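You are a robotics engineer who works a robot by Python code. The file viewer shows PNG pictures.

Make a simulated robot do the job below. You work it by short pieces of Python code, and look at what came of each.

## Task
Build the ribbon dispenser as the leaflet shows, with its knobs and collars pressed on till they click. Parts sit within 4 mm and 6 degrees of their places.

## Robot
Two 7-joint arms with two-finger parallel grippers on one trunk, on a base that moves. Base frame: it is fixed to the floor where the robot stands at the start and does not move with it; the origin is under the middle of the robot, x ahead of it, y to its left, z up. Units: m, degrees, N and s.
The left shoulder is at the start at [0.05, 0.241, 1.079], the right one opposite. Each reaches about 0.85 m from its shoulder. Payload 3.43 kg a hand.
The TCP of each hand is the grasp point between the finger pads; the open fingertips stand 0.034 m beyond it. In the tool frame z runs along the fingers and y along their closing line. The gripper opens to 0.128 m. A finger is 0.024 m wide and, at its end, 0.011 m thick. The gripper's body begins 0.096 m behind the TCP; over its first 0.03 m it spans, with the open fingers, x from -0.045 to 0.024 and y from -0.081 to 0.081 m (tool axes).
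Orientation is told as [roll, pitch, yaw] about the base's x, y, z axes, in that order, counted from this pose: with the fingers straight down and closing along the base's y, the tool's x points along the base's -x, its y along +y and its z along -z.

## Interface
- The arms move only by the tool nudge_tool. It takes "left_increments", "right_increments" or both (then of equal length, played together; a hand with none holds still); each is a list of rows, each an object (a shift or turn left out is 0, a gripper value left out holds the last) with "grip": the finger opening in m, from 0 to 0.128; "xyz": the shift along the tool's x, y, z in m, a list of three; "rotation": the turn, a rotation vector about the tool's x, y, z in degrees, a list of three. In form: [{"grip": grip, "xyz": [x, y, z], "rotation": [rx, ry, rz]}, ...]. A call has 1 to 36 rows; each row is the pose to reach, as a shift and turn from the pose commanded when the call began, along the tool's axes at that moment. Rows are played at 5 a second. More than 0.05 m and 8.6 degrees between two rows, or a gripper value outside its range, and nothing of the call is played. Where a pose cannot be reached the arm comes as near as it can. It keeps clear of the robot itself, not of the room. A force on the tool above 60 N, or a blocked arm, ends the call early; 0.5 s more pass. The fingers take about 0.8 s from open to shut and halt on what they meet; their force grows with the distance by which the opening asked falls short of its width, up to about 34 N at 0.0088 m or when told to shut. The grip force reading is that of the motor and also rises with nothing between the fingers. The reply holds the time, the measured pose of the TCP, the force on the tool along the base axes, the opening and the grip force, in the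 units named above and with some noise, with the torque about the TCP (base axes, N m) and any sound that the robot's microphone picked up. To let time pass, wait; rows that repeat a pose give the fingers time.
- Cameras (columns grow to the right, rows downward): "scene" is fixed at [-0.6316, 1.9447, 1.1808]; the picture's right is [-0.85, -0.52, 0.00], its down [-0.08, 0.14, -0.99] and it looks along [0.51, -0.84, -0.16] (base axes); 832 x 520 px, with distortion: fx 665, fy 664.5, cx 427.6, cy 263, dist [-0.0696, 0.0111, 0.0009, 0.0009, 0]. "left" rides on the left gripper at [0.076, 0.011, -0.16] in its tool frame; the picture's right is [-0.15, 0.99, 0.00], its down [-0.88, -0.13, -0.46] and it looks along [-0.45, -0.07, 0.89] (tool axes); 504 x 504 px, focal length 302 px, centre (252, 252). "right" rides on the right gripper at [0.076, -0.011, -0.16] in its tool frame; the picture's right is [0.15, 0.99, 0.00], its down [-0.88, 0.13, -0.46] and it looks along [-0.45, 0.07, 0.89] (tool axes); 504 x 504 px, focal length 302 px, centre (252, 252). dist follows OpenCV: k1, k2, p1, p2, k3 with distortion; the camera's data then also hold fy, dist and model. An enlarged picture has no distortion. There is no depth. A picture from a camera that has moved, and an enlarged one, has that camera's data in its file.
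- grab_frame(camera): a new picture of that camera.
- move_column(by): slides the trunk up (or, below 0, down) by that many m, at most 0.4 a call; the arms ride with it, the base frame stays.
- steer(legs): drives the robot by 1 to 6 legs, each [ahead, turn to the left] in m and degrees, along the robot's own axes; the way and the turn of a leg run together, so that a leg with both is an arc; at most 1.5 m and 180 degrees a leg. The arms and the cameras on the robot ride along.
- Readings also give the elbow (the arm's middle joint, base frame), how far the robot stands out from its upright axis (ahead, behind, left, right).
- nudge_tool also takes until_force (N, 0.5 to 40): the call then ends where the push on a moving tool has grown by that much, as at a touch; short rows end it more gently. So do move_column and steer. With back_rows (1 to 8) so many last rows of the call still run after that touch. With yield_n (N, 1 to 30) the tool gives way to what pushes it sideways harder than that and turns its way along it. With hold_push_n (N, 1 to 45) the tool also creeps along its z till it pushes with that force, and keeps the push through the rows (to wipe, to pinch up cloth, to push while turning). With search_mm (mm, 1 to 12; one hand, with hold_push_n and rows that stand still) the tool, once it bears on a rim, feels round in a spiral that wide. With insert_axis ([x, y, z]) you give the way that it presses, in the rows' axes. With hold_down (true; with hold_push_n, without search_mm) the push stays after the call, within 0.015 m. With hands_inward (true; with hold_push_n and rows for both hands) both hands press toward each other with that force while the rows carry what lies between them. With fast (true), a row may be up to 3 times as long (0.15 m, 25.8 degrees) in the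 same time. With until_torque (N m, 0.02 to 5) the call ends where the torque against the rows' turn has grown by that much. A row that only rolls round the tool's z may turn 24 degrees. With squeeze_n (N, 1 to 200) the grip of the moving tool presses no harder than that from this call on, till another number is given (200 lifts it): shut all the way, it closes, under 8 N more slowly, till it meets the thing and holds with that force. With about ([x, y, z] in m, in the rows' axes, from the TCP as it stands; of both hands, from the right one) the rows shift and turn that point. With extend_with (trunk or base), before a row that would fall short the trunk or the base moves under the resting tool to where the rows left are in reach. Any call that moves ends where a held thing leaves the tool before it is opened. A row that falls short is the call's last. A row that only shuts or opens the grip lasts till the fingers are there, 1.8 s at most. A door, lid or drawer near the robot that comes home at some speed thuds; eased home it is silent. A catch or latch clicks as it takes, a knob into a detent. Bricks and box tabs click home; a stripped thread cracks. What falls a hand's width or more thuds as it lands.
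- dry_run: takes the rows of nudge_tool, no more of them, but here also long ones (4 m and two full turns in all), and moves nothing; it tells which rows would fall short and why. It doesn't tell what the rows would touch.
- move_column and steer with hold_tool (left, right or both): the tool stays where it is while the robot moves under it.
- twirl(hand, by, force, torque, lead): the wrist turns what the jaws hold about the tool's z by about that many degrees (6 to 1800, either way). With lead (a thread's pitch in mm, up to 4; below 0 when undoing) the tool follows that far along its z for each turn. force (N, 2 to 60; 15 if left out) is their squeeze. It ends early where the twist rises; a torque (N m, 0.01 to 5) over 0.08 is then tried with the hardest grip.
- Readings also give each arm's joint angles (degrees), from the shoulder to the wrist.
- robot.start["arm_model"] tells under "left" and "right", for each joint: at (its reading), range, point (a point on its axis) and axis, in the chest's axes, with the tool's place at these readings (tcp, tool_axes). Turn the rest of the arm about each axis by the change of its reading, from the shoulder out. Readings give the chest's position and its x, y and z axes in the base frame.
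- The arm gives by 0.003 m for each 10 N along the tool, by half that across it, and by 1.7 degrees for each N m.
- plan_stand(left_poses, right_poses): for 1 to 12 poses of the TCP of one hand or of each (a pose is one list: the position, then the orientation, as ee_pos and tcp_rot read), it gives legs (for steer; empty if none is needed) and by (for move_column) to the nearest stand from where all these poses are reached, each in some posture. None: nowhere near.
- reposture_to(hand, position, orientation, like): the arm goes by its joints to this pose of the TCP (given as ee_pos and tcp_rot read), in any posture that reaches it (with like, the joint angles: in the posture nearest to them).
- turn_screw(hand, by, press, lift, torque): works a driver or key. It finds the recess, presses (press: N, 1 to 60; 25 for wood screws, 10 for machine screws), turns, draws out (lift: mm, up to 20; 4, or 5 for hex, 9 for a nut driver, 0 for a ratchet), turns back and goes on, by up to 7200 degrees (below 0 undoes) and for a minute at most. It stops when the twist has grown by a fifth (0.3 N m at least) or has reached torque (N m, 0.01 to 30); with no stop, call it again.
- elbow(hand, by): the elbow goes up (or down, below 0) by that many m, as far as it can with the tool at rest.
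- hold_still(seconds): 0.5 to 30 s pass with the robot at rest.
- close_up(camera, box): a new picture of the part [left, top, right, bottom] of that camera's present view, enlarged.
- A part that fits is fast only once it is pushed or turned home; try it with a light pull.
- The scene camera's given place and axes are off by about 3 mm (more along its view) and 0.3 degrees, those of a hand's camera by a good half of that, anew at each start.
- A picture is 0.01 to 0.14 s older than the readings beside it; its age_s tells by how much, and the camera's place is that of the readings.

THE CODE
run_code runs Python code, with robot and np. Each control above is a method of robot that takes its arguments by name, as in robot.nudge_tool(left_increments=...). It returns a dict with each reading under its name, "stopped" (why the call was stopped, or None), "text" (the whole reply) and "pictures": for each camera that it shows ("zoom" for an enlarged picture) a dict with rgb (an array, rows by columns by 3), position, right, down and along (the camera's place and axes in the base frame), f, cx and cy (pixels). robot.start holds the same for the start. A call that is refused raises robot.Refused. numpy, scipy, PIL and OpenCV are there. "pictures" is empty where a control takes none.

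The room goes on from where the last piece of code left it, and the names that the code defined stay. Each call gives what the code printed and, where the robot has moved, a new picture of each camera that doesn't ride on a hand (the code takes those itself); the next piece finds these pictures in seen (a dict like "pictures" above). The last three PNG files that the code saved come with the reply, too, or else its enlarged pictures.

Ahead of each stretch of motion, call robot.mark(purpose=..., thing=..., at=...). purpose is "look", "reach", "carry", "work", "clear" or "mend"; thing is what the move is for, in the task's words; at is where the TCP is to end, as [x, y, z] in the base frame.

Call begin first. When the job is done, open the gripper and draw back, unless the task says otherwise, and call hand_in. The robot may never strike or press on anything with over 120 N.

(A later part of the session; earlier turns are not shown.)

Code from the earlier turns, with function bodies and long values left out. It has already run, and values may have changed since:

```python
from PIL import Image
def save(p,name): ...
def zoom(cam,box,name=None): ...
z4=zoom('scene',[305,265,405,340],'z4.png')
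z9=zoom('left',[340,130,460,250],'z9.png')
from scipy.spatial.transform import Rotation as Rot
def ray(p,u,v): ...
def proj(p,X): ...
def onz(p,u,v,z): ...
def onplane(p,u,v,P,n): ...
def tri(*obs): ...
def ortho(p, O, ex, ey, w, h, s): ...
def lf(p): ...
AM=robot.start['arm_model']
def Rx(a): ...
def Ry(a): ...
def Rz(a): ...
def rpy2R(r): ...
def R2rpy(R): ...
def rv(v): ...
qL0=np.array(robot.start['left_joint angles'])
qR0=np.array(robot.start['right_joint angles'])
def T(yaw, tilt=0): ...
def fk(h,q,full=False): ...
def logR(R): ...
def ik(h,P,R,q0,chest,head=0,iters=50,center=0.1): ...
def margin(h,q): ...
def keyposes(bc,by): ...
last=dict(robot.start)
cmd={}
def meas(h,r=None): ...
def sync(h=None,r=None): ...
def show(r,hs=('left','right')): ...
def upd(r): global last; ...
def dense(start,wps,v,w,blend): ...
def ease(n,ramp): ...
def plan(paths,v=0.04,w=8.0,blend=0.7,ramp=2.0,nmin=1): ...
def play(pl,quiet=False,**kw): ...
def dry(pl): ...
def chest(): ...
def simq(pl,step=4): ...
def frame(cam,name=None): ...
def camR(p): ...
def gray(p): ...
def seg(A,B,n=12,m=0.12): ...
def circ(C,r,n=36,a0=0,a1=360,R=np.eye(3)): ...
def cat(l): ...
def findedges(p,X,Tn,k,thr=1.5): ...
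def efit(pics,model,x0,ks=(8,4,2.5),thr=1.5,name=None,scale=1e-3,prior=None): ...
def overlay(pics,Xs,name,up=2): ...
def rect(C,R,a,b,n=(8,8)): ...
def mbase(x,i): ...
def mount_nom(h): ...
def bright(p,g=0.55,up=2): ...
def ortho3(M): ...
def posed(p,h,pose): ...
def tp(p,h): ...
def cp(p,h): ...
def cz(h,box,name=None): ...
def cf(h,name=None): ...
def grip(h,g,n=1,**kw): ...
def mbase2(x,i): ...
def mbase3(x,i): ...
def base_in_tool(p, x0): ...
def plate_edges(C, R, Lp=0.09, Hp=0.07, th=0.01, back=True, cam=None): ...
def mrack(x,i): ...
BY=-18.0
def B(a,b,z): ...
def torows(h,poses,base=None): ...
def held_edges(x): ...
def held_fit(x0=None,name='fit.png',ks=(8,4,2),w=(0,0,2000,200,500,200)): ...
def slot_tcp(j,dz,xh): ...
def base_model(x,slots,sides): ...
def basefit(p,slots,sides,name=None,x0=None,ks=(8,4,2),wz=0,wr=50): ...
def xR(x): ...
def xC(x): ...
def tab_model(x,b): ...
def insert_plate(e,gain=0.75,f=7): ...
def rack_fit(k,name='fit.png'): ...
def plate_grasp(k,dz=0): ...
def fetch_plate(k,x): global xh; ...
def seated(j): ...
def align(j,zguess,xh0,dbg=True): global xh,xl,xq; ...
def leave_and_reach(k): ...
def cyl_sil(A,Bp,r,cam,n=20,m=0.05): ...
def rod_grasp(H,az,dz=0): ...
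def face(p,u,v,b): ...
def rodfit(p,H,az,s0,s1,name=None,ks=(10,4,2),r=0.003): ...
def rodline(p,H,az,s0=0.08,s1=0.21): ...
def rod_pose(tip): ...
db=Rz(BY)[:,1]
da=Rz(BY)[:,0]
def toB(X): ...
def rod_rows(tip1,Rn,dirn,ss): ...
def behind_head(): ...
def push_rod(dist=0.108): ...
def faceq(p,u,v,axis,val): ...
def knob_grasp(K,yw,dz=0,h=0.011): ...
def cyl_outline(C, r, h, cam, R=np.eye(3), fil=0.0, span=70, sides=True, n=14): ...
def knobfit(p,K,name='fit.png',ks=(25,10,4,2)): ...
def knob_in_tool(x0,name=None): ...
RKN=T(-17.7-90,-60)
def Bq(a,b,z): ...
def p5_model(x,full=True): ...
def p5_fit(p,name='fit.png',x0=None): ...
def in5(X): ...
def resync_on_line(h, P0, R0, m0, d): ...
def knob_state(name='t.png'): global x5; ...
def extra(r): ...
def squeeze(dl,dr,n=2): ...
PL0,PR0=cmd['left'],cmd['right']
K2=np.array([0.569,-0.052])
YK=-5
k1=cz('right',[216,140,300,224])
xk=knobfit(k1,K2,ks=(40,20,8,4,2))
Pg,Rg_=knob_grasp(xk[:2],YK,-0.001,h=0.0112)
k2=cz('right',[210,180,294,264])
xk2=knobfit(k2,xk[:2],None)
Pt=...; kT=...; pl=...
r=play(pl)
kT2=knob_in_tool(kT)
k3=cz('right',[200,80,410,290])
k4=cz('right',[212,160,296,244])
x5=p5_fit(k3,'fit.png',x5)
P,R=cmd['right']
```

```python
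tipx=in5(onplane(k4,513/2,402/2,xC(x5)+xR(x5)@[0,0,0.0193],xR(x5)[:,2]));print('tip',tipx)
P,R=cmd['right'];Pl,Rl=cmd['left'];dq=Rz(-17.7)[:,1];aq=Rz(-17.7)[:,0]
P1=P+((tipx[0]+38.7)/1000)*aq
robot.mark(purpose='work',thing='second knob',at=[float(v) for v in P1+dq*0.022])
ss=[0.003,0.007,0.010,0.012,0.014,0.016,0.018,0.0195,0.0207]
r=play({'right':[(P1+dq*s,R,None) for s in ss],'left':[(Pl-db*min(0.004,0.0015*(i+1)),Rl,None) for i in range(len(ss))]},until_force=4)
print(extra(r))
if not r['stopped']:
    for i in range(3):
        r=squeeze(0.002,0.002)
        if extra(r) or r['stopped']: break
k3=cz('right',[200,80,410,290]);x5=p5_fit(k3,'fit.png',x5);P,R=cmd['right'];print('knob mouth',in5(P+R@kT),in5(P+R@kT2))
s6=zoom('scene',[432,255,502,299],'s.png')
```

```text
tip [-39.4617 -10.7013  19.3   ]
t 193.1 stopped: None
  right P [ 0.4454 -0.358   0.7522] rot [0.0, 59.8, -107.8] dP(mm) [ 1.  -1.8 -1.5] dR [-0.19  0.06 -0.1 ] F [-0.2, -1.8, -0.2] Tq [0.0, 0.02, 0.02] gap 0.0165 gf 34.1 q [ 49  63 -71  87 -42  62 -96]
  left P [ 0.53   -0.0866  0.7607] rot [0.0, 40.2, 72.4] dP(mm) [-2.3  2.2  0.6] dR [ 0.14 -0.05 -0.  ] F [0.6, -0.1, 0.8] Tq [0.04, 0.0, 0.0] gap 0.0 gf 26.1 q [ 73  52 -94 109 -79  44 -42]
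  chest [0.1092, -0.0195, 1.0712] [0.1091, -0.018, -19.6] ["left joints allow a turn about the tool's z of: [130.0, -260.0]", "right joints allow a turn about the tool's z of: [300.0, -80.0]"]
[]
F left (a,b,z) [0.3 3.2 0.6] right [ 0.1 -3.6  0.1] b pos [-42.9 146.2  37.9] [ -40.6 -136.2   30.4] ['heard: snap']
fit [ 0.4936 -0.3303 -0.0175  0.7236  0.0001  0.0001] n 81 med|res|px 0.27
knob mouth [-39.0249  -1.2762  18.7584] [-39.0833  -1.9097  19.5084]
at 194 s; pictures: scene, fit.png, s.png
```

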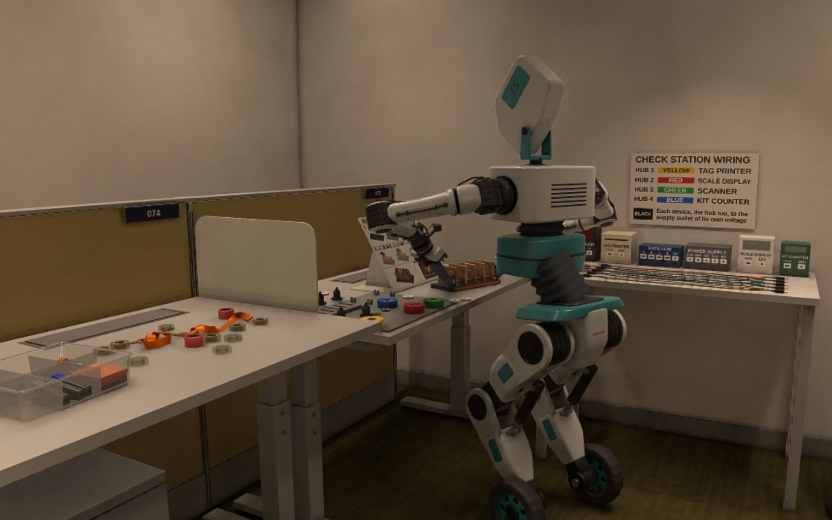

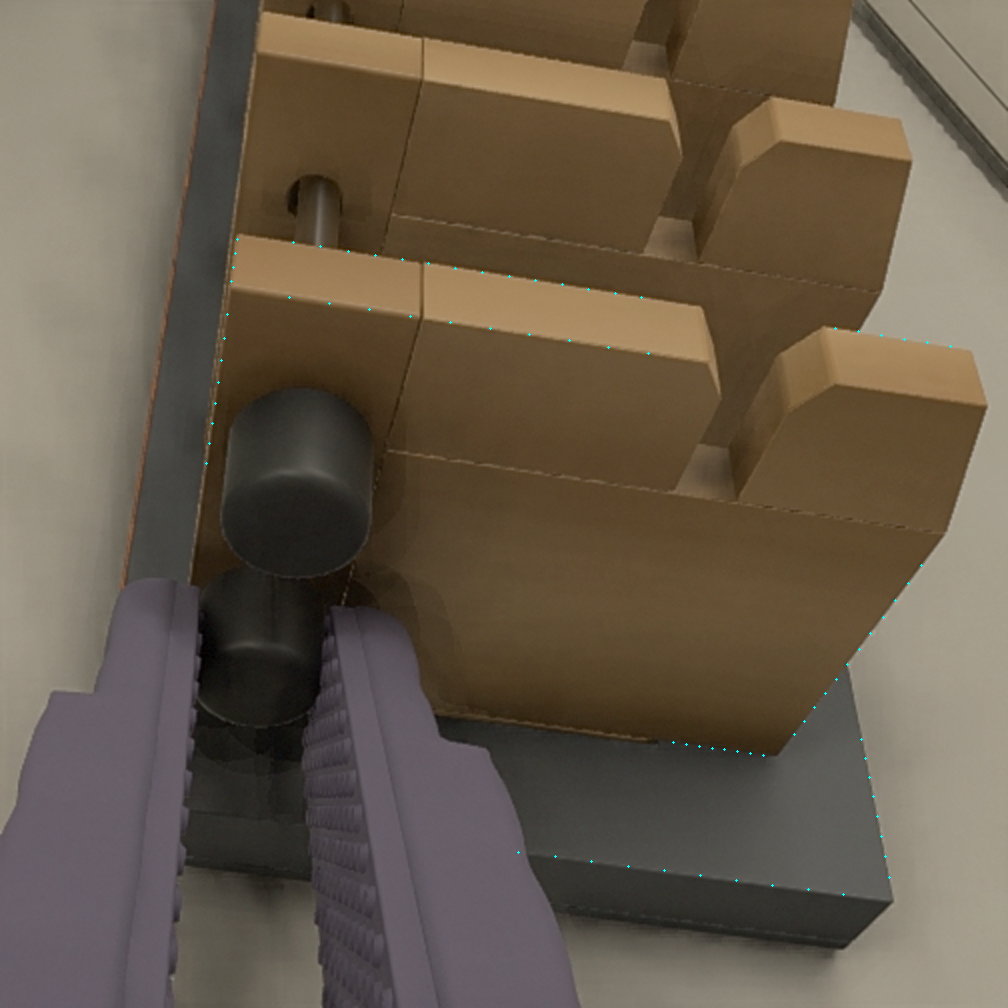

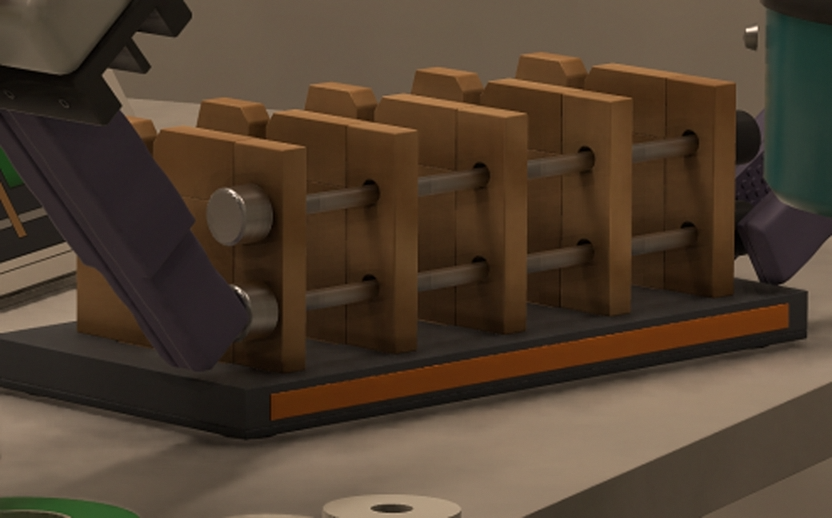

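```python
Pl,Rl=cmd['left'];Pr,Rr=cmd['right'];m0=meas('right')[0]
robot.mark(purpose='work',thing='second knob (light pull)',at=[float(v) for v in Pr-db*0.0045])
ss=[0.001,0.0025,0.0037,0.0045]
r=play({'left':[(Pl+db*min(s*2,0.007),Rl,None) for s in ss],'right':[(Pr-db*s+[0,0,0.0004],Rr,None) for s in ss]},quiet=True)
print('F right',np.round(Rz(-BY)@r['right_force'],1),'went',(meas('right')[0]-m0)@db*1000,extra(r))
s6=zoom('scene',[432,255,502,299],'s0.png')
r=play({'right':[(Pr-db*s+[0,0,0.0006],Rr,None) for s in (0.003,0.0014)]},quiet=True)
print('F right',np.round(Rz(-BY)@r['right_force'],1),'went',(meas('right')[0]-m0)@db*1000,extra(r))
robot.mark(purpose='clear',thing='second knob',at=[float(v) for v in Pr-db*0.03])
r=grip('right',0.034,quiet=True)
s6=zoom('scene',[432,255,502,299],'s.png')
k3=cz('right',[200,80,410,290],'t.png')
```

```text
F right [-0.1  3.5 -0.4] went -1.5738916116790946 []
F right [ 0.1 -0.9 -0.1] went -0.9129531569065521 []
at 196 s; pictures: scene, s0.png, s.png, t.png
```

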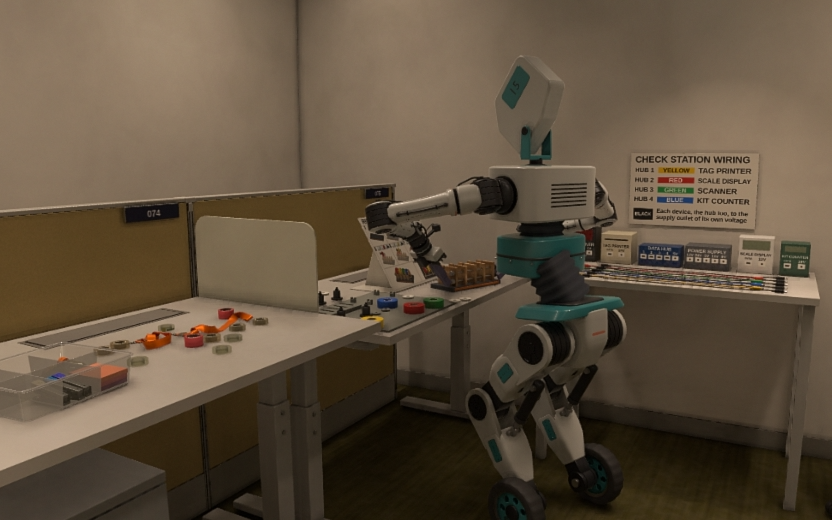

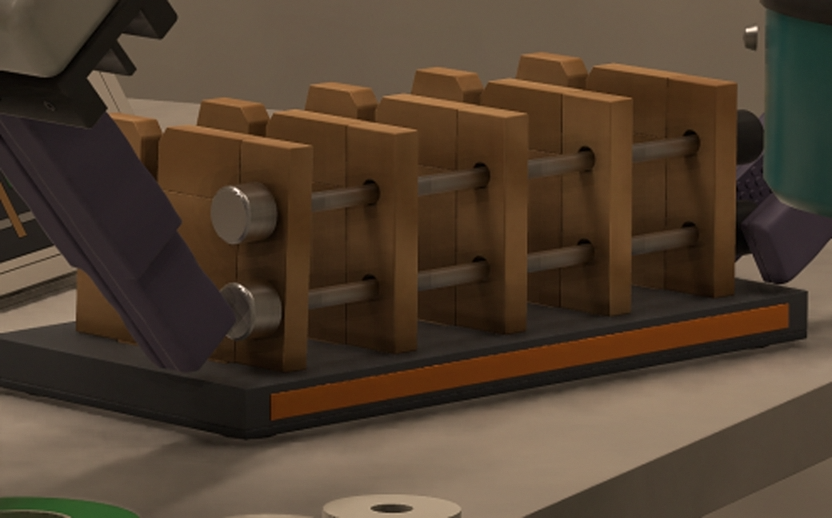

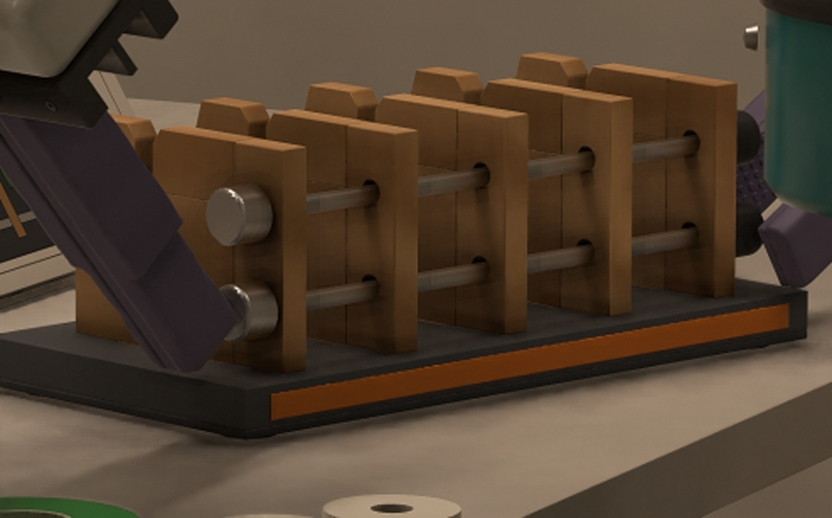

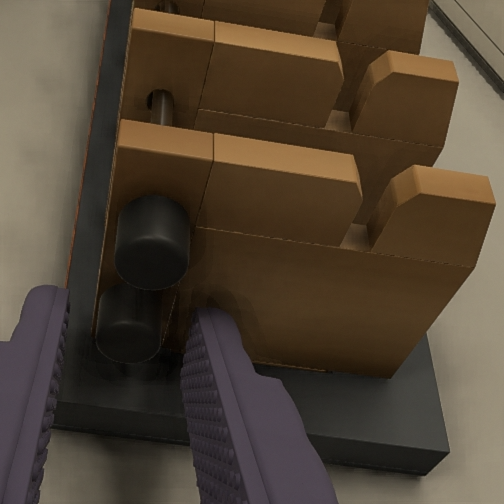

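```python
ch,hd=chest();print(ch,hd)
def simpath(h,q,start,wps,n=14,pr=False):
    s,P,Q,S,G=dense(start,wps,0.04,8,0.7);worst=1e9;we=0;rg=np.array(AM[h]['range']);tot=0
    for i in np.linspace(0,len(s)-1,n).astype(int):
        qn,e_,a=ik(h,P[i],Rot.from_quat(Q[i]).as_matrix(),q,ch,hd,iters=16);tot+=np.abs(qn-q).max();q=qn
        worst=min(worst,np.minimum(q-rg[:,0],rg[:,1]-q).min());we=max(we,e_,a)
        if pr:print(np.round(q),round(e_,1),round(a,1))
    return q,round(worst),round(we,1),round(S[-1],1),round(tot)
qr=np.array(last['right_joint angles'])
for opt in (1,2):
    yp=BY-90 if opt==1 else BY-270
    Pp=B(0.013,0.072,0.86)
    q0,e_,a=ik('right',Pp,T(yp),np.r_[qR0[:6],0 if opt==1 else 150],ch,hd);q1,_,_=ik('right',B(0.013,0.072,0.795),T(yp),q0,ch,hd);print('opt',opt,np.round(q0),np.round(q1),e_,a)
    for H in ([0.52,0.0,0.90],[0.58,-0.05,0.90]):
        for az in (10,35,60,85):
            for yw,tl in ([(az,90),(az-360,90)] if opt==1 else [(az-180,-90)]):
                Pt_=np.array(H)-0.02*T(yw,tl)[:,2]
                wps=[(Pp+(Pt_-Pp)*f,T(yp+(yw-yp)*f,tl*f)) for f in (0.25,0.5,0.75,1)]
                q,wm,we,rows,tot=simpath('right',q0,(Pp,T(yp)),wps)
                print(H,az,yw,np.round(q),'margin',wm,'err',we,'rows',rows,'jt',tot)
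```

```text
[ 0.1092 -0.0195  1.0712] -19.6
opt 1 [ 92.   9. -88.  79. -89.  93. -21.] [ 88.   9. -95.  79. -91.  84. -21.] 9.614813431917819e-14 0.0
[0.52, 0.0, 0.9] 10 10 [ 108.  -23. -133.  121. -164.  109.  -33.] margin 0 err 62.8 rows 18.5 jt 104
[0.52, 0.0, 0.9] 10 -350 [  72.   -4. -117.  120.  -26. -102.  101.] margin 7 err 0.0 rows 32.1 jt 294
[0.52, 0.0, 0.9] 35 35 [ 124.  -23. -147.  132. -164.  104.   -2.] margin 0 err 143.9 rows 21.0 jt 129
[0.52, 0.0, 0.9] 35 -325 [  66.   22. -107.  126.  -38.  -55.   98.] margin 2 err 0.0 rows 29.2 jt 256
[0.52, 0.0, 0.9] 60 60 [  93.   36. -131.  144. -164.   51.  -66.] margin 0 err 236.6 rows 23.7 jt 142
[0.52, 0.0, 0.9] 60 -300 [ 54.  32. -84. 115. -30.  -1.  87.] margin 0 err 51.6 rows 26.4 jt 244
[0.52, 0.0, 0.9] 85 85 [  87.   21. -119.   91. -146.  -43. -136.] margin 0 err 12.0 rows 26.5 jt 227
[0.52, 0.0, 0.9] 85 -275 [ 60.  25. -81.  91. -23.  40.  84.] margin 0 err 91.1 rows 23.6 jt 227
[0.58, -0.05, 0.9] 10 10 [ 117.  -23. -143.  119. -164.   97.  -20.] margin 0 err 54.9 rows 18.5 jt 107
[0.58, -0.05, 0.9] 10 -350 [125. -23. -53.   2.  -2. 115. -26.] margin 0 err 518.9 rows 32.1 jt 193
[0.58, -0.05, 0.9] 35 35 [ 125.  -23. -147.  125. -164.   95.    9.] margin 0 err 81.6 rows 21.0 jt 144
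[0.58, -0.05, 0.9] 35 -325 [  68.   29. -102.  118.  -40.  -40.  105.] margin 0 err 13.4 rows 29.2 jt 280
[0.58, -0.05, 0.9] 60 60 [  67.   33.  -94.  102. -147.  -14. -146.] margin 0 err 52.9 rows 23.7 jt 209
[0.58, -0.05, 0.9] 60 -300 [ 52.  32. -75. 102. -33.  14.  91.] margin 0 err 34.3 rows 26.4 jt 234
[0.58, -0.05, 0.9] 85 85 [  89.   17. -123.   73. -147.  -57. -129.] margin 0 err 3.5 rows 26.5 jt 219
[0.58, -0.05, 0.9] 85 -275 [ 60.  21. -73.  73. -26.  56.  86.] margin 0 err 52.3 rows 23.6 jt 204
opt 2 [ 91.   9. -87.  79. -90.  93. 159.] [ 87.   9. -93.  79. -92.  86. 159.] 6.206335383118183e-14 0.0
[0.52, 0.0, 0.9] 10 -170 [ 108.  -23. -133.  121. -164.  109.  147.] margin 0 err 62.7 rows 18.5 jt 105
[0.52, 0.0, 0.9] 35 -145 [ 124.  -23. -147.  133. -164.  102.  172.] margin 0 err 140.4 rows 21.0 jt 129
[0.52, 0.0, 0.9] 60 -120 [  52.   32.  -83.  115. -164.    1.   41.] margin 0 err 178.3 rows 23.7 jt 203
[0.52, 0.0, 0.9] 85 -95 [  89.   20. -120.   91. -143.  -44.   42.] margin 0 err 11.3 rows 26.5 jt 227
[0.58, -0.05, 0.9] 10 -170 [ 117.  -23. -143.  119. -164.   97.  160.] margin 0 err 54.8 rows 18.5 jt 112
[0.58, -0.05, 0.9] 35 -145 [ 125.  -23. -147.  127. -164.   90.  172.] margin 0 err 73.6 rows 21.0 jt 138
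[0.58, -0.05, 0.9] 60 -120 [  69.   33.  -95.  102. -143.  -14.   31.] margin 0 err 49.2 rows 23.7 jt 210
[0.58, -0.05, 0.9] 85 -95 [  90.   16. -124.   73. -146.  -58.   51.] margin 0 err 3.0 rows 26.5 jt 220
at 196 s; pictures: none, as the robot has not moved
```

```python
ql=np.array(last['left_joint angles'])
ROLL={'red':[0.451,0.2505],'yellow':[0.451,0.4716],'green':[0.435,0.158],'blue':[0.562,0.233]}
SP={1:[0.5317,0.3918],2:[0.561,0.469],3:[0.786,0.211],4:[0.78,0.30]}
COL={1:[0.412,-0.014],2:[0.410,0.0616],3:[0.579,0.085],4:[0.90,0.15]}
TH=50;RH=T(BY+90,TH);cH=-RH[:,0];H=np.array([0.53,-0.02,0.87])
RLH=rv(-(90-TH)*da)@T(BY,0);print('check',RLH[:,2]+cH)
for cz_ in (1.07,1.14):
    ch=np.array([0.109,-0.018,cz_]);print('--- trunk',cz_)
    for nm,P,R in [('red',ROLL['red']+[0.745],T(15)),('yellow',ROLL['yellow']+[0.745],T(45)),('green',ROLL['green']+[0.745],T(0)),('blue',ROLL['blue']+[0.745],T(15)),
                   ('S1',SP[1]+[0.78],T(15)),('S2',SP[2]+[0.78],T(70)),('S3',SP[3]+[0.76],T(15)),('S4',SP[4]+[0.76],T(15)),('S4up',SP[4]+[0.82],T(15)),
                   ('C1',COL[1]+[0.74],T(0)),('C2',COL[2]+[0.74],T(0)),('C3',COL[3]+[0.74],T(0)),('C4',[0.885,0.15,0.74],T(0,20)),('H',H+0.047*cH,RLH)]:
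        q,e_,a=ik('left',P,R,qL0,ch,hd,iters=40);print(nm,np.round(q),round(e_,1),round(a,1),margin('left',q))
    Pp=B(0.013,0.072,0.86);q0,e_,a=ik('right',Pp,T(BY-90),np.r_[qR0[:6],0],ch,hd)
    Pt_=H-0.02*RH[:,2]
    print(simpath('right',q0,(Pp,T(BY-90)),[(Pp+(Pt_-Pp)*f,T(BY-90-180*f,TH*f)) for f in (0.25,0.5,0.75,1)],n=8,pr=True))
```

```text
check [0. 0. 0.]
--- trunk 1.07
red [  68.  100.  -94.  142. -108.   71. -102.] 0.0 0.0 j4:2
yellow [  78.  125. -102.  115.  -93.   67. -126.] 0.0 0.0 j2:22
green [  69.   79.  -93.  144. -112.   80.  -92.] 8.8 1.4 j4:0
blue [  72.   84.  -89.  120. -100.   76. -108.] 0.0 0.0 j4:24
S1 [  77.  109.  -91.  115.  -92.   76. -139.] 0.0 0.0 j4:29
S2 [  80.  107.  -93.   98.  -89.   77. -100.] 0.0 0.0 j6:38
S3 [  80.   49.  -86.   57.  -93.   83. -138.] 0.0 0.0 j6:32
S4 [  79.   58.  -86.   55.  -92.   82. -148.] 0.0 0.0 j7:24
S4up [  86.   59.  -86.   58.  -92.   89. -147.] 0.0 0.0 j7:25
C1 [  77.   35.  -99.  132. -109.   85.  -62.] 0.0 0.0 j4:12
C2 [  73.   52.  -98.  142. -113.   85.  -69.] 0.0 0.0 j4:2
C3 [  76.   57.  -91.  113. -102.   81. -104.] 0.0 0.0 j4:31
C4 [  78.   37.  -87.   45. -104.   62. -149.] 0.0 0.0 j7:23
H [  72.   69.  -66.  117.  -65.   70. -134.] 0.0 0.0 j4:27
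[ 93.   9. -89.  79. -87.  92. -21.] 0.0 0.0
[ 96.   1. -93.  71. -82.  96.   3.] 0.0 0.0
[ 97.  -6. -96.  59. -74. 100.  24.] 0.0 0.0
[ 96. -10. -97.  48. -64. 103.  44.] 0.0 0.0
[ 94.  -6. -96.  49. -56.  98.  67.] 0.0 0.0
[ 92.   4. -95.  64. -50.  83.  93.] 0.0 0.0
[ 92.  16. -96.  85. -52.  59. 119.] 0.0 0.0
[ 102.   21. -110.  106.  -63.   23.  155.] 0.0 0.0
(array([ 102.2942,   21.2799, -110.4625,  105.8729,  -62.9707,   23.4646,  154.9888]), 12, np.float64(0.0), np.float64(23.3), 178)
--- trunk 1.14
red [  58.   93.  -99.  135. -120.   61.  -96.] 0.0 0.0 j4:9
yellow [  70.  116. -111.  109.  -95.   50. -123.] 0.0 0.0 j2:31
green [  59.   74.  -98.  138. -125.   72.  -90.] 0.0 0.0 j4:6
blue [  64.   80.  -93.  114. -107.   66. -107.] 0.0 0.0 j4:30
S1 [  69.  104.  -97.  111.  -96.   62. -137.] 0.0 0.0 j4:33
S2 [  73.  103. -100.   94.  -88.   63. -100.] 0.0 0.0 j2:44
S3 [  73.   46.  -86.   51.  -94.   75. -140.] 0.0 0.0 j7:32
S4 [  71.   54.  -86.   49.  -91.   74. -151.] 0.0 0.0 j7:21
S4up [  78.   57.  -86.   55.  -92.   81. -148.] 0.0 0.0 j7:24
C1 [  67.   34. -103.  125. -120.   81.  -65.] 0.0 0.0 j4:19
C2 [  63.   51. -102.  135. -126.   80.  -71.] 0.0 0.0 j4:9
C3 [  68.   54.  -93.  107. -109.   74. -104.] 0.0 0.0 j4:37
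C4 [  71.   31.  -87.   33. -103.   55. -154.] 0.0 0.0 j7:18
H [  64.   69.  -70.  116.  -71.   62. -140.] 0.0 0.0 j4:28
[ 83.   9. -89.  79. -97.  89. -22.] 0.0 0.0
[ 85.   1. -91.  70. -93.  95.   3.] 0.0 0.0
[ 86.  -6. -92.  58. -86.  99.  24.] 0.0 0.0
[ 85. -10. -92.  47. -77. 101.  43.] 0.0 0.0
[ 83.  -7. -90.  48. -69.  97.  66.] 0.0 0.0
[ 80.   3. -87.  62. -65.  84.  92.] 0.0 0.0
[ 76.  16. -87.  83. -68.  62. 119.] 0.0 0.0
[ 78.  24. -95. 103. -88.  34. 160.] 0.0 0.0
(array([ 77.73  ,  23.5362, -95.0899, 102.8281, -88.2899,  34.3325, 160.4193]), 12, np.float64(0.0), np.float64(23.3), 183)
at 196 s; pictures: none, as the robot has not moved
```

```python
ch=np.array([0.109,-0.018,1.13])
TH=45;RH=T(90,TH);cH=-RH[:,0];RLH=Rx(-(90-TH))@T(0,0);print(RLH[:,2]+cH)
def RR_(f): return Rx(TH*f)@T(BY-90-(180+BY)*f,0)
for H in (np.array([0.53,-0.03,0.87]),np.array([0.50,-0.05,0.88])):
    q,e_,a=ik('left',H+0.047*cH,RLH,qL0,ch,hd,iters=40);print('left',np.round(q),e_,margin('left',q))
    for bb in (0.072,-0.072):
        Pp=B(0.013,bb,0.86);q0,e_,a=ik('right',Pp,T(BY-90),np.r_[qR0[:6],0],ch,hd)
        Pt_=H-0.02*RH[:,2]
        print(simpath('right',q0,(Pp,T(BY-90)),[(Pp+(Pt_-Pp)*f,RR_(f)) for f in (0.25,0.5,0.75,1)],n=6,pr=True))
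```

```text
[ 0. -0.  0.]
left [  63.   77.  -74.  129.  -81.   44. -118.] 1.494683490070454e-13 j4:15
[ 84.   9. -89.  79. -95.  89. -22.] 0.0 0.0
[ 82.  11. -85.  81. -92.  86.  10.] 0.0 0.0
[ 79.  13. -82.  83. -88.  81.  41.] 0.0 0.0
[ 76.  14. -80.  85. -85.  76.  72.] 0.0 0.0
[ 73.  16. -78.  87. -82.  70. 103.] 0.0 0.0
[ 69.  17. -77.  89. -79.  63. 133.] 0.0 0.0
(array([ 69.2307,  16.7941, -76.9743,  88.6451, -78.6089,  62.774 , 132.6864]), 26, np.float64(0.0), np.float64(21.0), 156)
[ 82.  33. -86.  94. -96.  91. -31.] 0.0 0.0
[ 80.  30. -83.  93. -91.  87.   3.] 0.0 0.0
[ 78.  27. -80.  92. -87.  83.  36.] 0.0 0.0
[ 76.  24. -79.  91. -83.  77.  69.] 0.0 0.0
[ 73.  21. -78.  90. -80.  70. 101.] 0.0 0.0
[ 70.  17. -78.  89. -77.  62. 132.] 0.0 0.0
(array([ 70.2375,  17.0053, -78.3077,  88.6451, -77.4876,  61.779 , 132.4483]), 24, np.float64(0.0), np.float64(21.0), 165)
left [  65.   75.  -74.  135.  -89.   44. -107.] 1.1443916996305594e-13 j4:9
[ 84.   9. -89.  79. -95.  89. -22.] 0.0 0.0
[ 82.  12. -85.  83. -92.  86.  10.] 0.0 0.0
[ 80.  16. -82.  87. -88.  81.  43.] 0.0 0.0
[ 76.  18. -79.  91. -85.  76.  74.] 0.0 0.0
[ 73.  21. -78.  94. -82.  70. 105.] 0.0 0.0
[ 70.  23. -77.  98. -78.  62. 136.] 0.0 0.0
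(array([ 69.5453,  23.3415, -77.0753,  97.7307, -78.2599,  62.13  , 135.7278]), 26, np.float64(0.0), np.float64(21.0), 159)
[ 82.  33. -86.  94. -96.  91. -31.] 0.0 0.0
[ 80.  31. -83.  94. -91.  87.   3.] 0.0 0.0
[ 78.  30. -80.  95. -86.  83.  37.] 0.0 0.0
[ 76.  28. -79.  96. -83.  77.  70.] 0.0 0.0
[ 73.  26. -78.  97. -80.  70. 103.] 0.0 0.0
[ 71.  24. -79.  98. -77.  61. 135.] 0.0 0.0
(array([ 70.8326,  23.5954, -78.6806,  97.7307, -77.0657,  60.9137, 135.425 ]), 24, np.float64(0.0), np.float64(21.0), 168)
at 196 s; pictures: none, as the robot has not moved
```

```python
H=np.array([0.545,-0.045,0.87]);STBY=np.array([0.54,-0.20,0.925])
Pl,Rl=cmd['left'];Pr,Rr=cmd['right']
robot.mark(purpose='clear',thing='knobs and rods',at=[float(v) for v in Pr-db*0.03+[0,0,0.065]])
r=play(plan({'left':[(Pl+db*0.03+[0,0,0.006],Rl)],'right':[(Pr-db*0.032+[0,0,0.006],Rr)]},v=0.015),quiet=True)
z0l,z0r=meas('left')[0],meas('right')[0]
r=upd(robot.move_column(by=0.06))
print(meas('left')[0]-z0l,meas('right')[0]-z0r,r['stopped'])
for h in cmd: cmd[h]=(cmd[h][0]+[0,0,0.06],cmd[h][1])
show(r)
Pl,Rl=cmd['left'];Pr,Rr=cmd['right']
Pg=np.array(ROLL['red']+[0.79])
Rmid=[Rr@rv([0,0,a]) for a in (60,120)]
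pl=plan({'left':[([0.52,0.08,0.835],T(55,-20),0.086),(Pg+[0.003,-0.01,0.025],T(36,-1)),(Pg,T(35),None,0.02)],
         'right':[(Pr+[0.015,0.02,0.055],Rmid[0],0.095),([0.49,-0.29,0.915],Rmid[1]),(STBY,RH)]})
r=dry(pl);ch,hd=chest();simq({'right':pl['right']})
```

```text
[-0.0004  0.0012  0.0592] [0.0006 0.     0.0599] None
t 199.2 stopped: None
  left P [ 0.5413 -0.0547  0.8255] rot [0.0, 40.2, 72.4] dP(mm) [-1.8  0.8 -0. ] dR [ 0.14 -0.05 -0.  ] F [0.4, 0.4, -0.6] Tq [0.01, -0.01, 0.0] gap 0.0 gf 26.6 q [ 74  57 -93 109 -74  46 -48]
  right P [ 0.437  -0.3866  0.8186] rot [-0.1, 59.9, -107.9] dP(mm) [ 2.3 -0.5 -1.3] dR [-0.08  0.08 -0.11] F [0.1, 0.7, 0.2] Tq [0.01, -0.02, 0.0] gap 0.0338 gf 0.1 q [ 50  65 -71  84 -40  66 -99]
  chest [0.109, -0.0192, 1.1304] [0.1091, -0.018, -19.6] []
24 rows; every row is in reach
right 0 [ 0.4352 -0.3854  0.8217] [ 50.  66. -71.  86. -40.  66. -97.] 0.0 0.0 j6:49
right 4 [ 0.4426 -0.3756  0.8487] [ 56.  67. -75.  89. -39.  64. -64.] 0.0 0.0 j6:51
right 8 [ 0.4521 -0.3614  0.8765] [ 62.  67. -79.  92. -38.  63. -28.] 0.0 0.0 j4:52
right 12 [ 0.4728 -0.3226  0.8978] [ 69.  64. -83.  96. -39.  58.  10.] 0.0 0.0 j4:48
right 16 [ 0.4956 -0.28    0.9159] [ 78.  58. -90.  99. -42.  53.  50.] 0.0 0.0 j4:45
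right 20 [ 0.5251 -0.2267  0.922 ] [ 89.  43. -98.  93. -46.  57.  91.] 0.0 0.0 j3:49
right 23 [ 0.54  -0.2    0.925] [  92.   34. -100.   85.  -44.   62.  106.] 0.0 0.0 j3:47
at 199 s; pictures: scene
```

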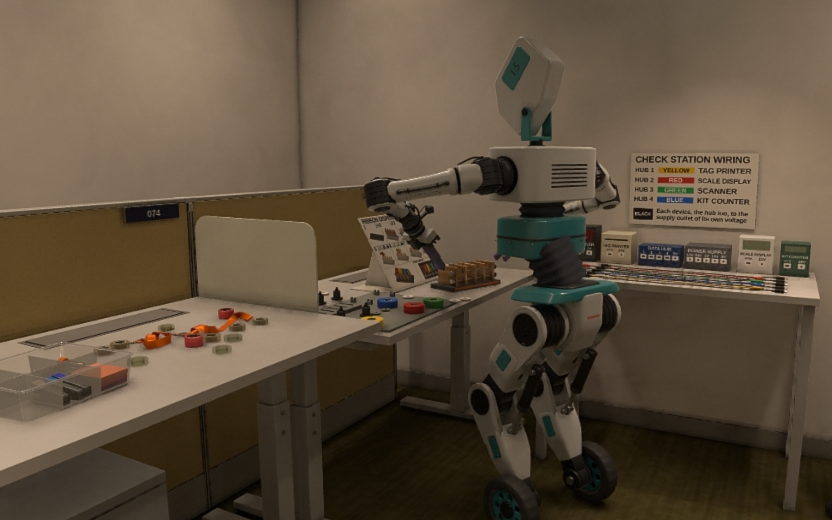

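```python
robot.mark(purpose='reach',thing='red roll (right hand goes to wait for the spool)',at=ROLL['red']+[0.745])
r=play(pl)
L7=cf('left','l.png')
def roll_model(C,ro,ri,ri2=None):
    E=[circ(C,ro,48)]
    if ri: E.append(circ(C,ri,32))
    return cat(E)
def zoom_at(h,X,half,name=None):
    pf=cp(dict(f=301.6,cx=252.,cy=252.),h);u,v=proj(pf,X)
    u=min(max(u,half),504-half);v=min(max(v,half),504-half)
    return cz(h,[u-half,v-half,u+half,v+half],name)
pr_=zoom_at('left',ROLL['red']+[0.73],70);Image.fromarray(bright(pr_,0.8)).save('t.png')
ps_=zoom_at('left',SP[1]+[0.735],42);Image.fromarray(bright(ps_,0.55)).save('s.png')
```

```text
t 204.3 stopped: None
  left P [0.4504 0.2499 0.7916] rot [-0.1, 0.0, 34.8] dP(mm) [-0.6 -0.6  1.6] dR [-0.08 -0.06 -0.2 ] F [0.1, 0.3, -0.1] Tq [-0.03, -0.04, -0.01] gap 0.0857 gf 0.0 q [  72  100 -101  141 -111   70  -82]
  right P [ 0.5436 -0.2022  0.9241] rot [0.1, -45.1, 89.6] dP(mm) [ 3.6 -2.2 -0.9] dR [ 0.1   0.07 -0.33] F [0.3, 0.9, 0.2] Tq [0.02, 0.03, -0.02] gap 0.0951 gf 0.2 q [  95   33 -104   84  -40   61  104]
  chest [0.1079, -0.019, 1.1305] [0.1091, -0.018, -19.6] ["left joints allow a turn about the tool's z of: [90.0, -250.0]", "right joints allow a turn about the tool's z of: [100.0, -290.0]"]
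at 204 s; pictures: scene, l.png, t.png, s.png
```

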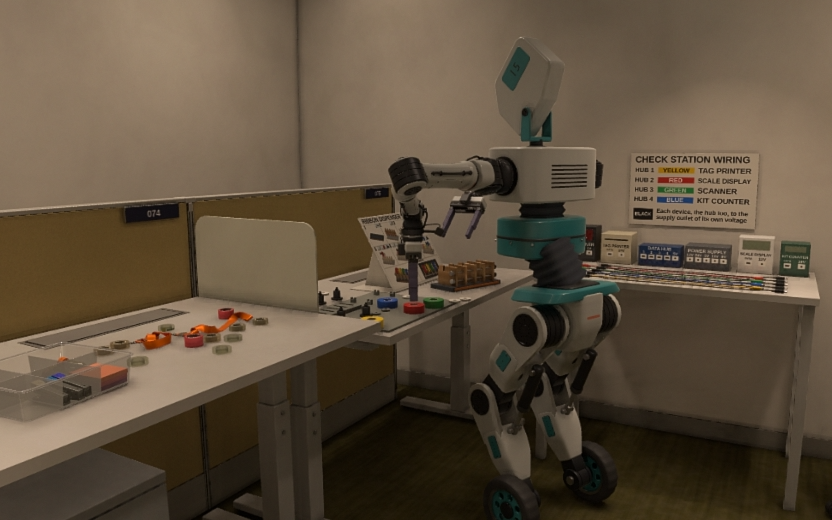

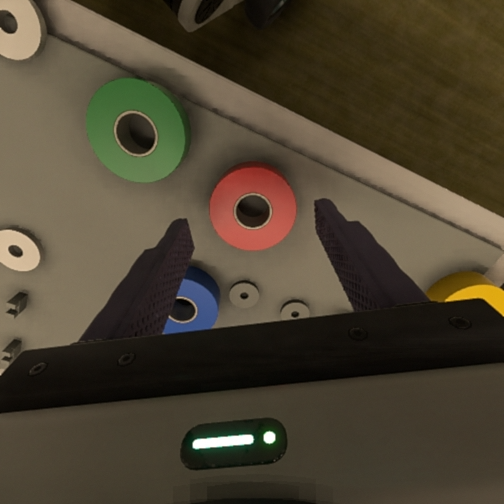

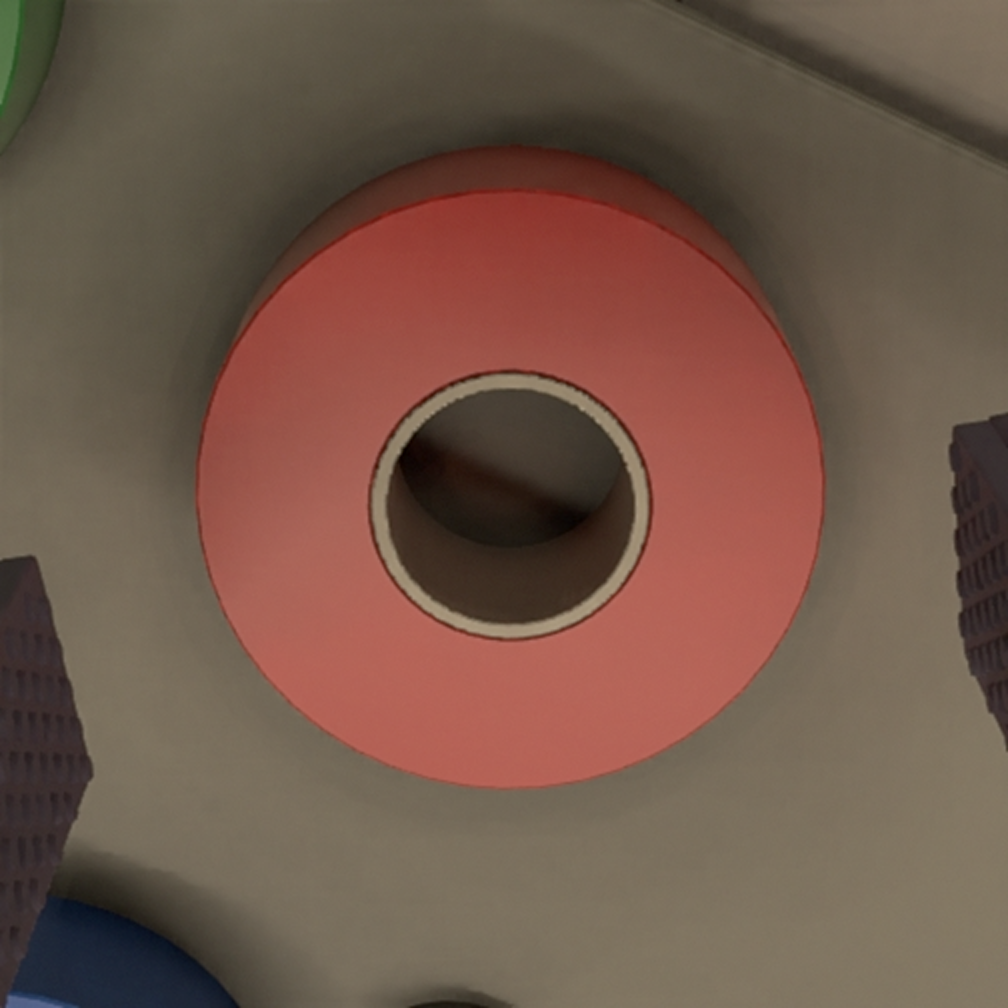

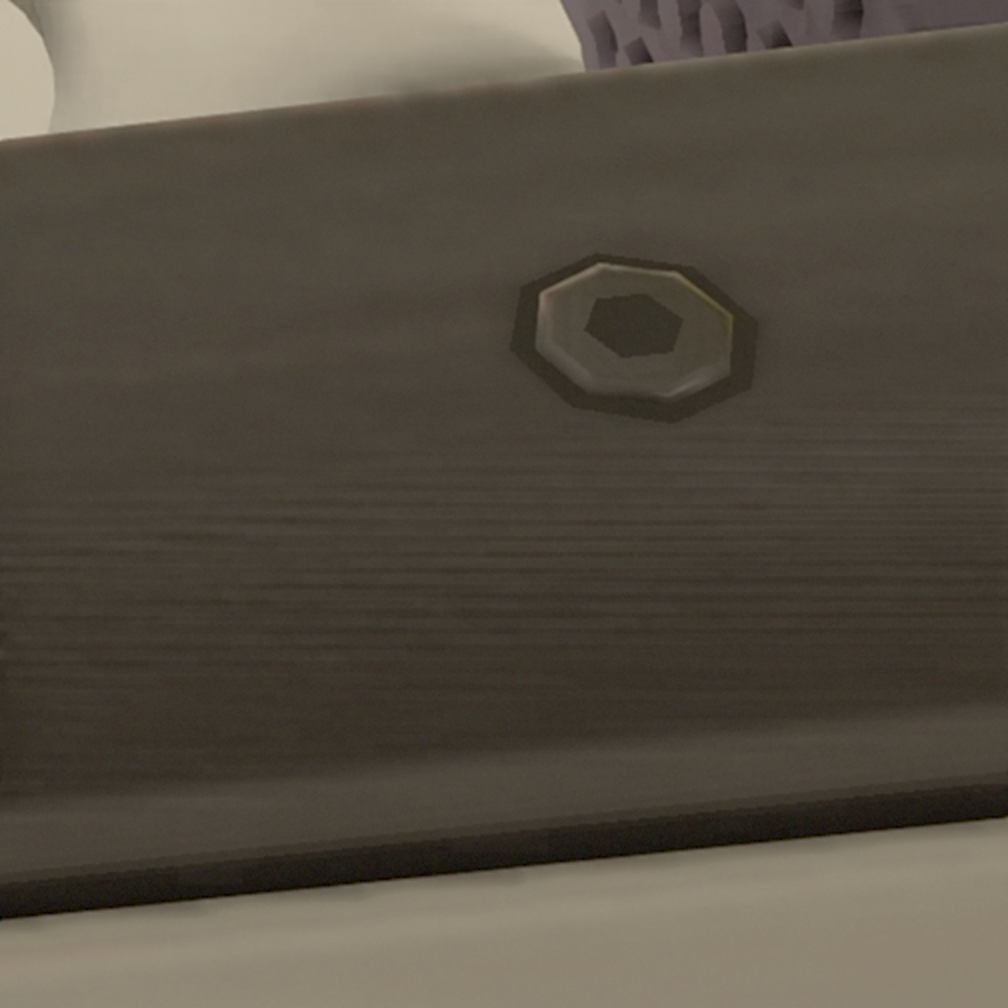

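```python
def azim(p,C): w=np.array(p['position'])-C;return np.degrees(np.arctan2(w[1],w[0]))
def roll_full(p,C,ro,ri,h):
    az=azim(p,C);Cb=C-[0,0,h]
    return cat([circ(C,ro,48),circ(C,ri,32),circ(Cb,ro,12,az-40,az+40),circ(Cb,ri,10,az+135,az+225)])
c0=onz(pr_,255,252,0.73)
xro=efit([pr_],lambda x,i:roll_full(pr_,np.array([x[0],x[1],0.73]),x[2],x[3],x[4]),[c0[0],c0[1],0.033,0.0128,0.022],ks=(6,3,2),name='fit.png')
```

```text
fit [0.4509 0.251  0.0332 0.0133 0.0242] n 102 med|res|px 0.19
at 204 s; pictures: fit.png
```

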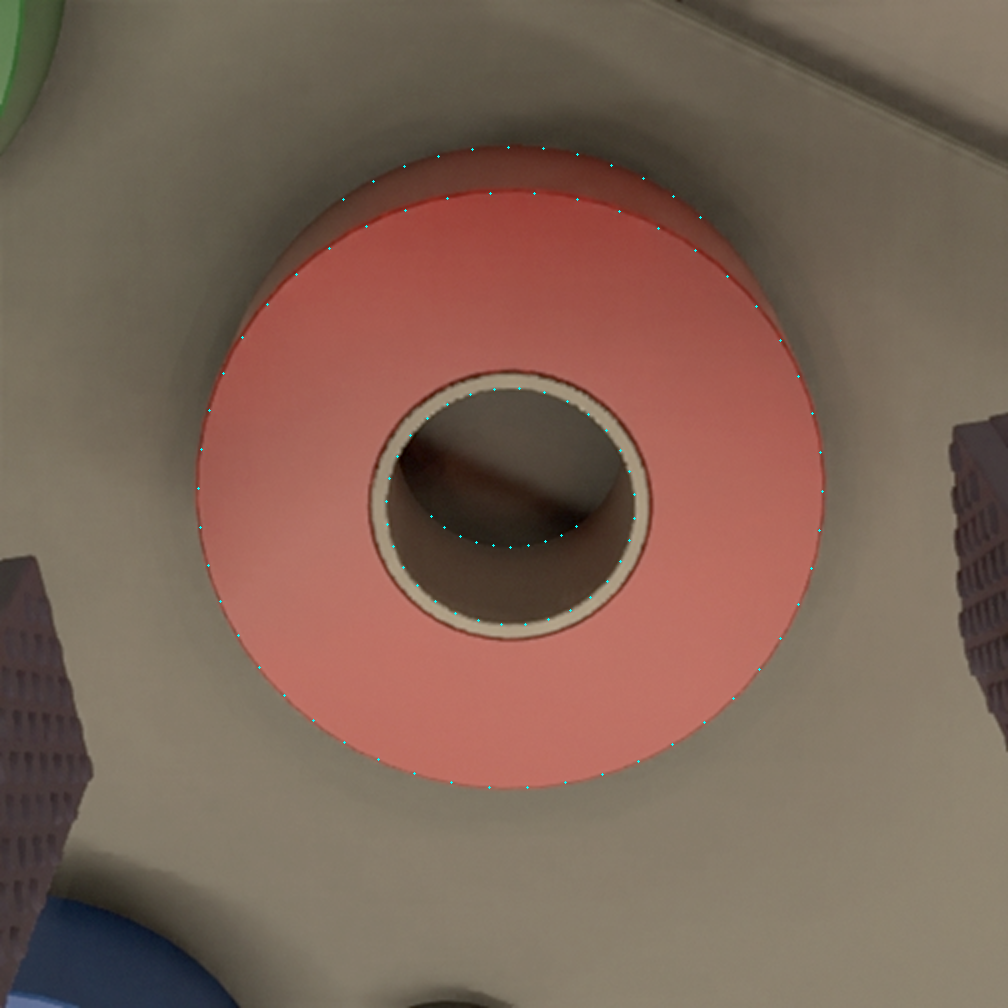

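```python
RO,RI,RHH=0.033,0.01322,0.024
def rollfit(p,C0,name=None,ks=(10,5,2),bottom=True):
    m=(lambda x,i:roll_full(p,x,RO,RI,RHH)) if bottom else (lambda x,i:cat([circ(x,RO,48),circ(x,RI,32)]))
    return efit([p],m,C0,ks=ks,name=name)
def held_roll(x0,name=None):
    p=posed(zoom('left',[175,155,335,315]),'left',(np.zeros(3),T(0)))
    return rollfit(p,np.array(x0,float),name,(8,4,2),False)
def pick_roll(C,yaw,nm):
    Pg=np.array([C[0],C[1],C[2]+0.015])
    robot.mark(purpose='reach',thing=nm+' roll',at=[float(v) for v in Pg])
    r=play(plan({'left':[(Pg+[0,0,0.028],T(yaw)),(Pg,T(yaw))]},v=0.013),quiet=True)
    xr_=held_roll([0,0,-0.015])
    if r['stopped'] or np.linalg.norm(r['left_force'])>3 or np.hypot(*xr_[:2])>0.003:
        show(r,['left']);held_roll(xr_,'fit.png');return None
    r=grip('left',0.0)
    return held_roll(xr_,'fit.png') if 0.062<r['left_finger_gap']<0.068 else None
C=rollfit(pr_,[0.4509,0.251,0.7313],ks=(3,2))
print('S1',tri((z9,215,256),(z4,491,260)),onz(z9,215,256,0.7525))
xr_=pick_roll(C,35,'red')
ZS=0.7525
if xr_ is not None:
    P,R=cmd['left'];S=np.array([0.5313,0.3912])
    Pt=np.r_[S,ZS+0.006+RHH]-Rz(35)@xr_
    robot.mark(purpose='carry',thing='red roll',at=[float(v) for v in Pt-[0,0,0.043]])
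    r=play(plan({'left':[(P+[0,0,0.03],R,None,0.015),(P+[0.012,0.02,0.06],R,None,0.025),(Pt+[-0.006,-0.01,0.012],R,None,0.03),(Pt,R,None,0.008)]}))
    b1=cz('left',[212,190,296,274]);Image.fromarray(bright(b1,0.55)).save('t.png')
    s6=zoom('scene',[340,290,388,320],'s.png')
```

```text
fit [0.4506 0.2508 0.731 ] n 102 med|res|px 0.17
S1 (array([0.5317, 0.3918, 0.7518]), [1.9, 1.9]) [0.5332 0.3926 0.7525]
fit [-0.0003 -0.0002 -0.0142] n 80 med|res|px 0.22
t 207.0 stopped: None
  left P [0.4491 0.252  0.7464] rot [-0.1, 0.0, 34.8] dP(mm) [-1.5  1.2  0.4] dR [-0.08 -0.06 -0.2 ] F [1.1, -0.1, 0.6] Tq [0.0, -0.02, -0.01] gap 0.0646 gf 34.3 q [  67   96 -105  136 -118   63  -78]
  chest [0.1078, -0.0189, 1.1305] [0.1091, -0.018, -19.6] ["left joints allow a turn about the tool's z of: [90.0, -250.0]"]
fit [-0.0003 -0.0004 -0.014 ] n 80 med|res|px 0.21
t 209.7 stopped: None
  left P [0.5307 0.3921 0.7985] rot [-0.1, 0.1, 34.8] dP(mm) [-0.6  0.4  2. ] dR [-0.14  0.02 -0.2 ] F [-0.6, 0.3, -1.2] Tq [-0.03, 0.0, 0.01] gap 0.0646 gf 34.2 q [  80  107 -102  113  -96   69 -119]
  chest [0.108, -0.0187, 1.1333] [0.1091, -0.018, -19.6] ["left joints allow a turn about the tool's z of: [50.0, -290.0]"]
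at 210 s; pictures: scene, fit.png, t.png, s.png
```

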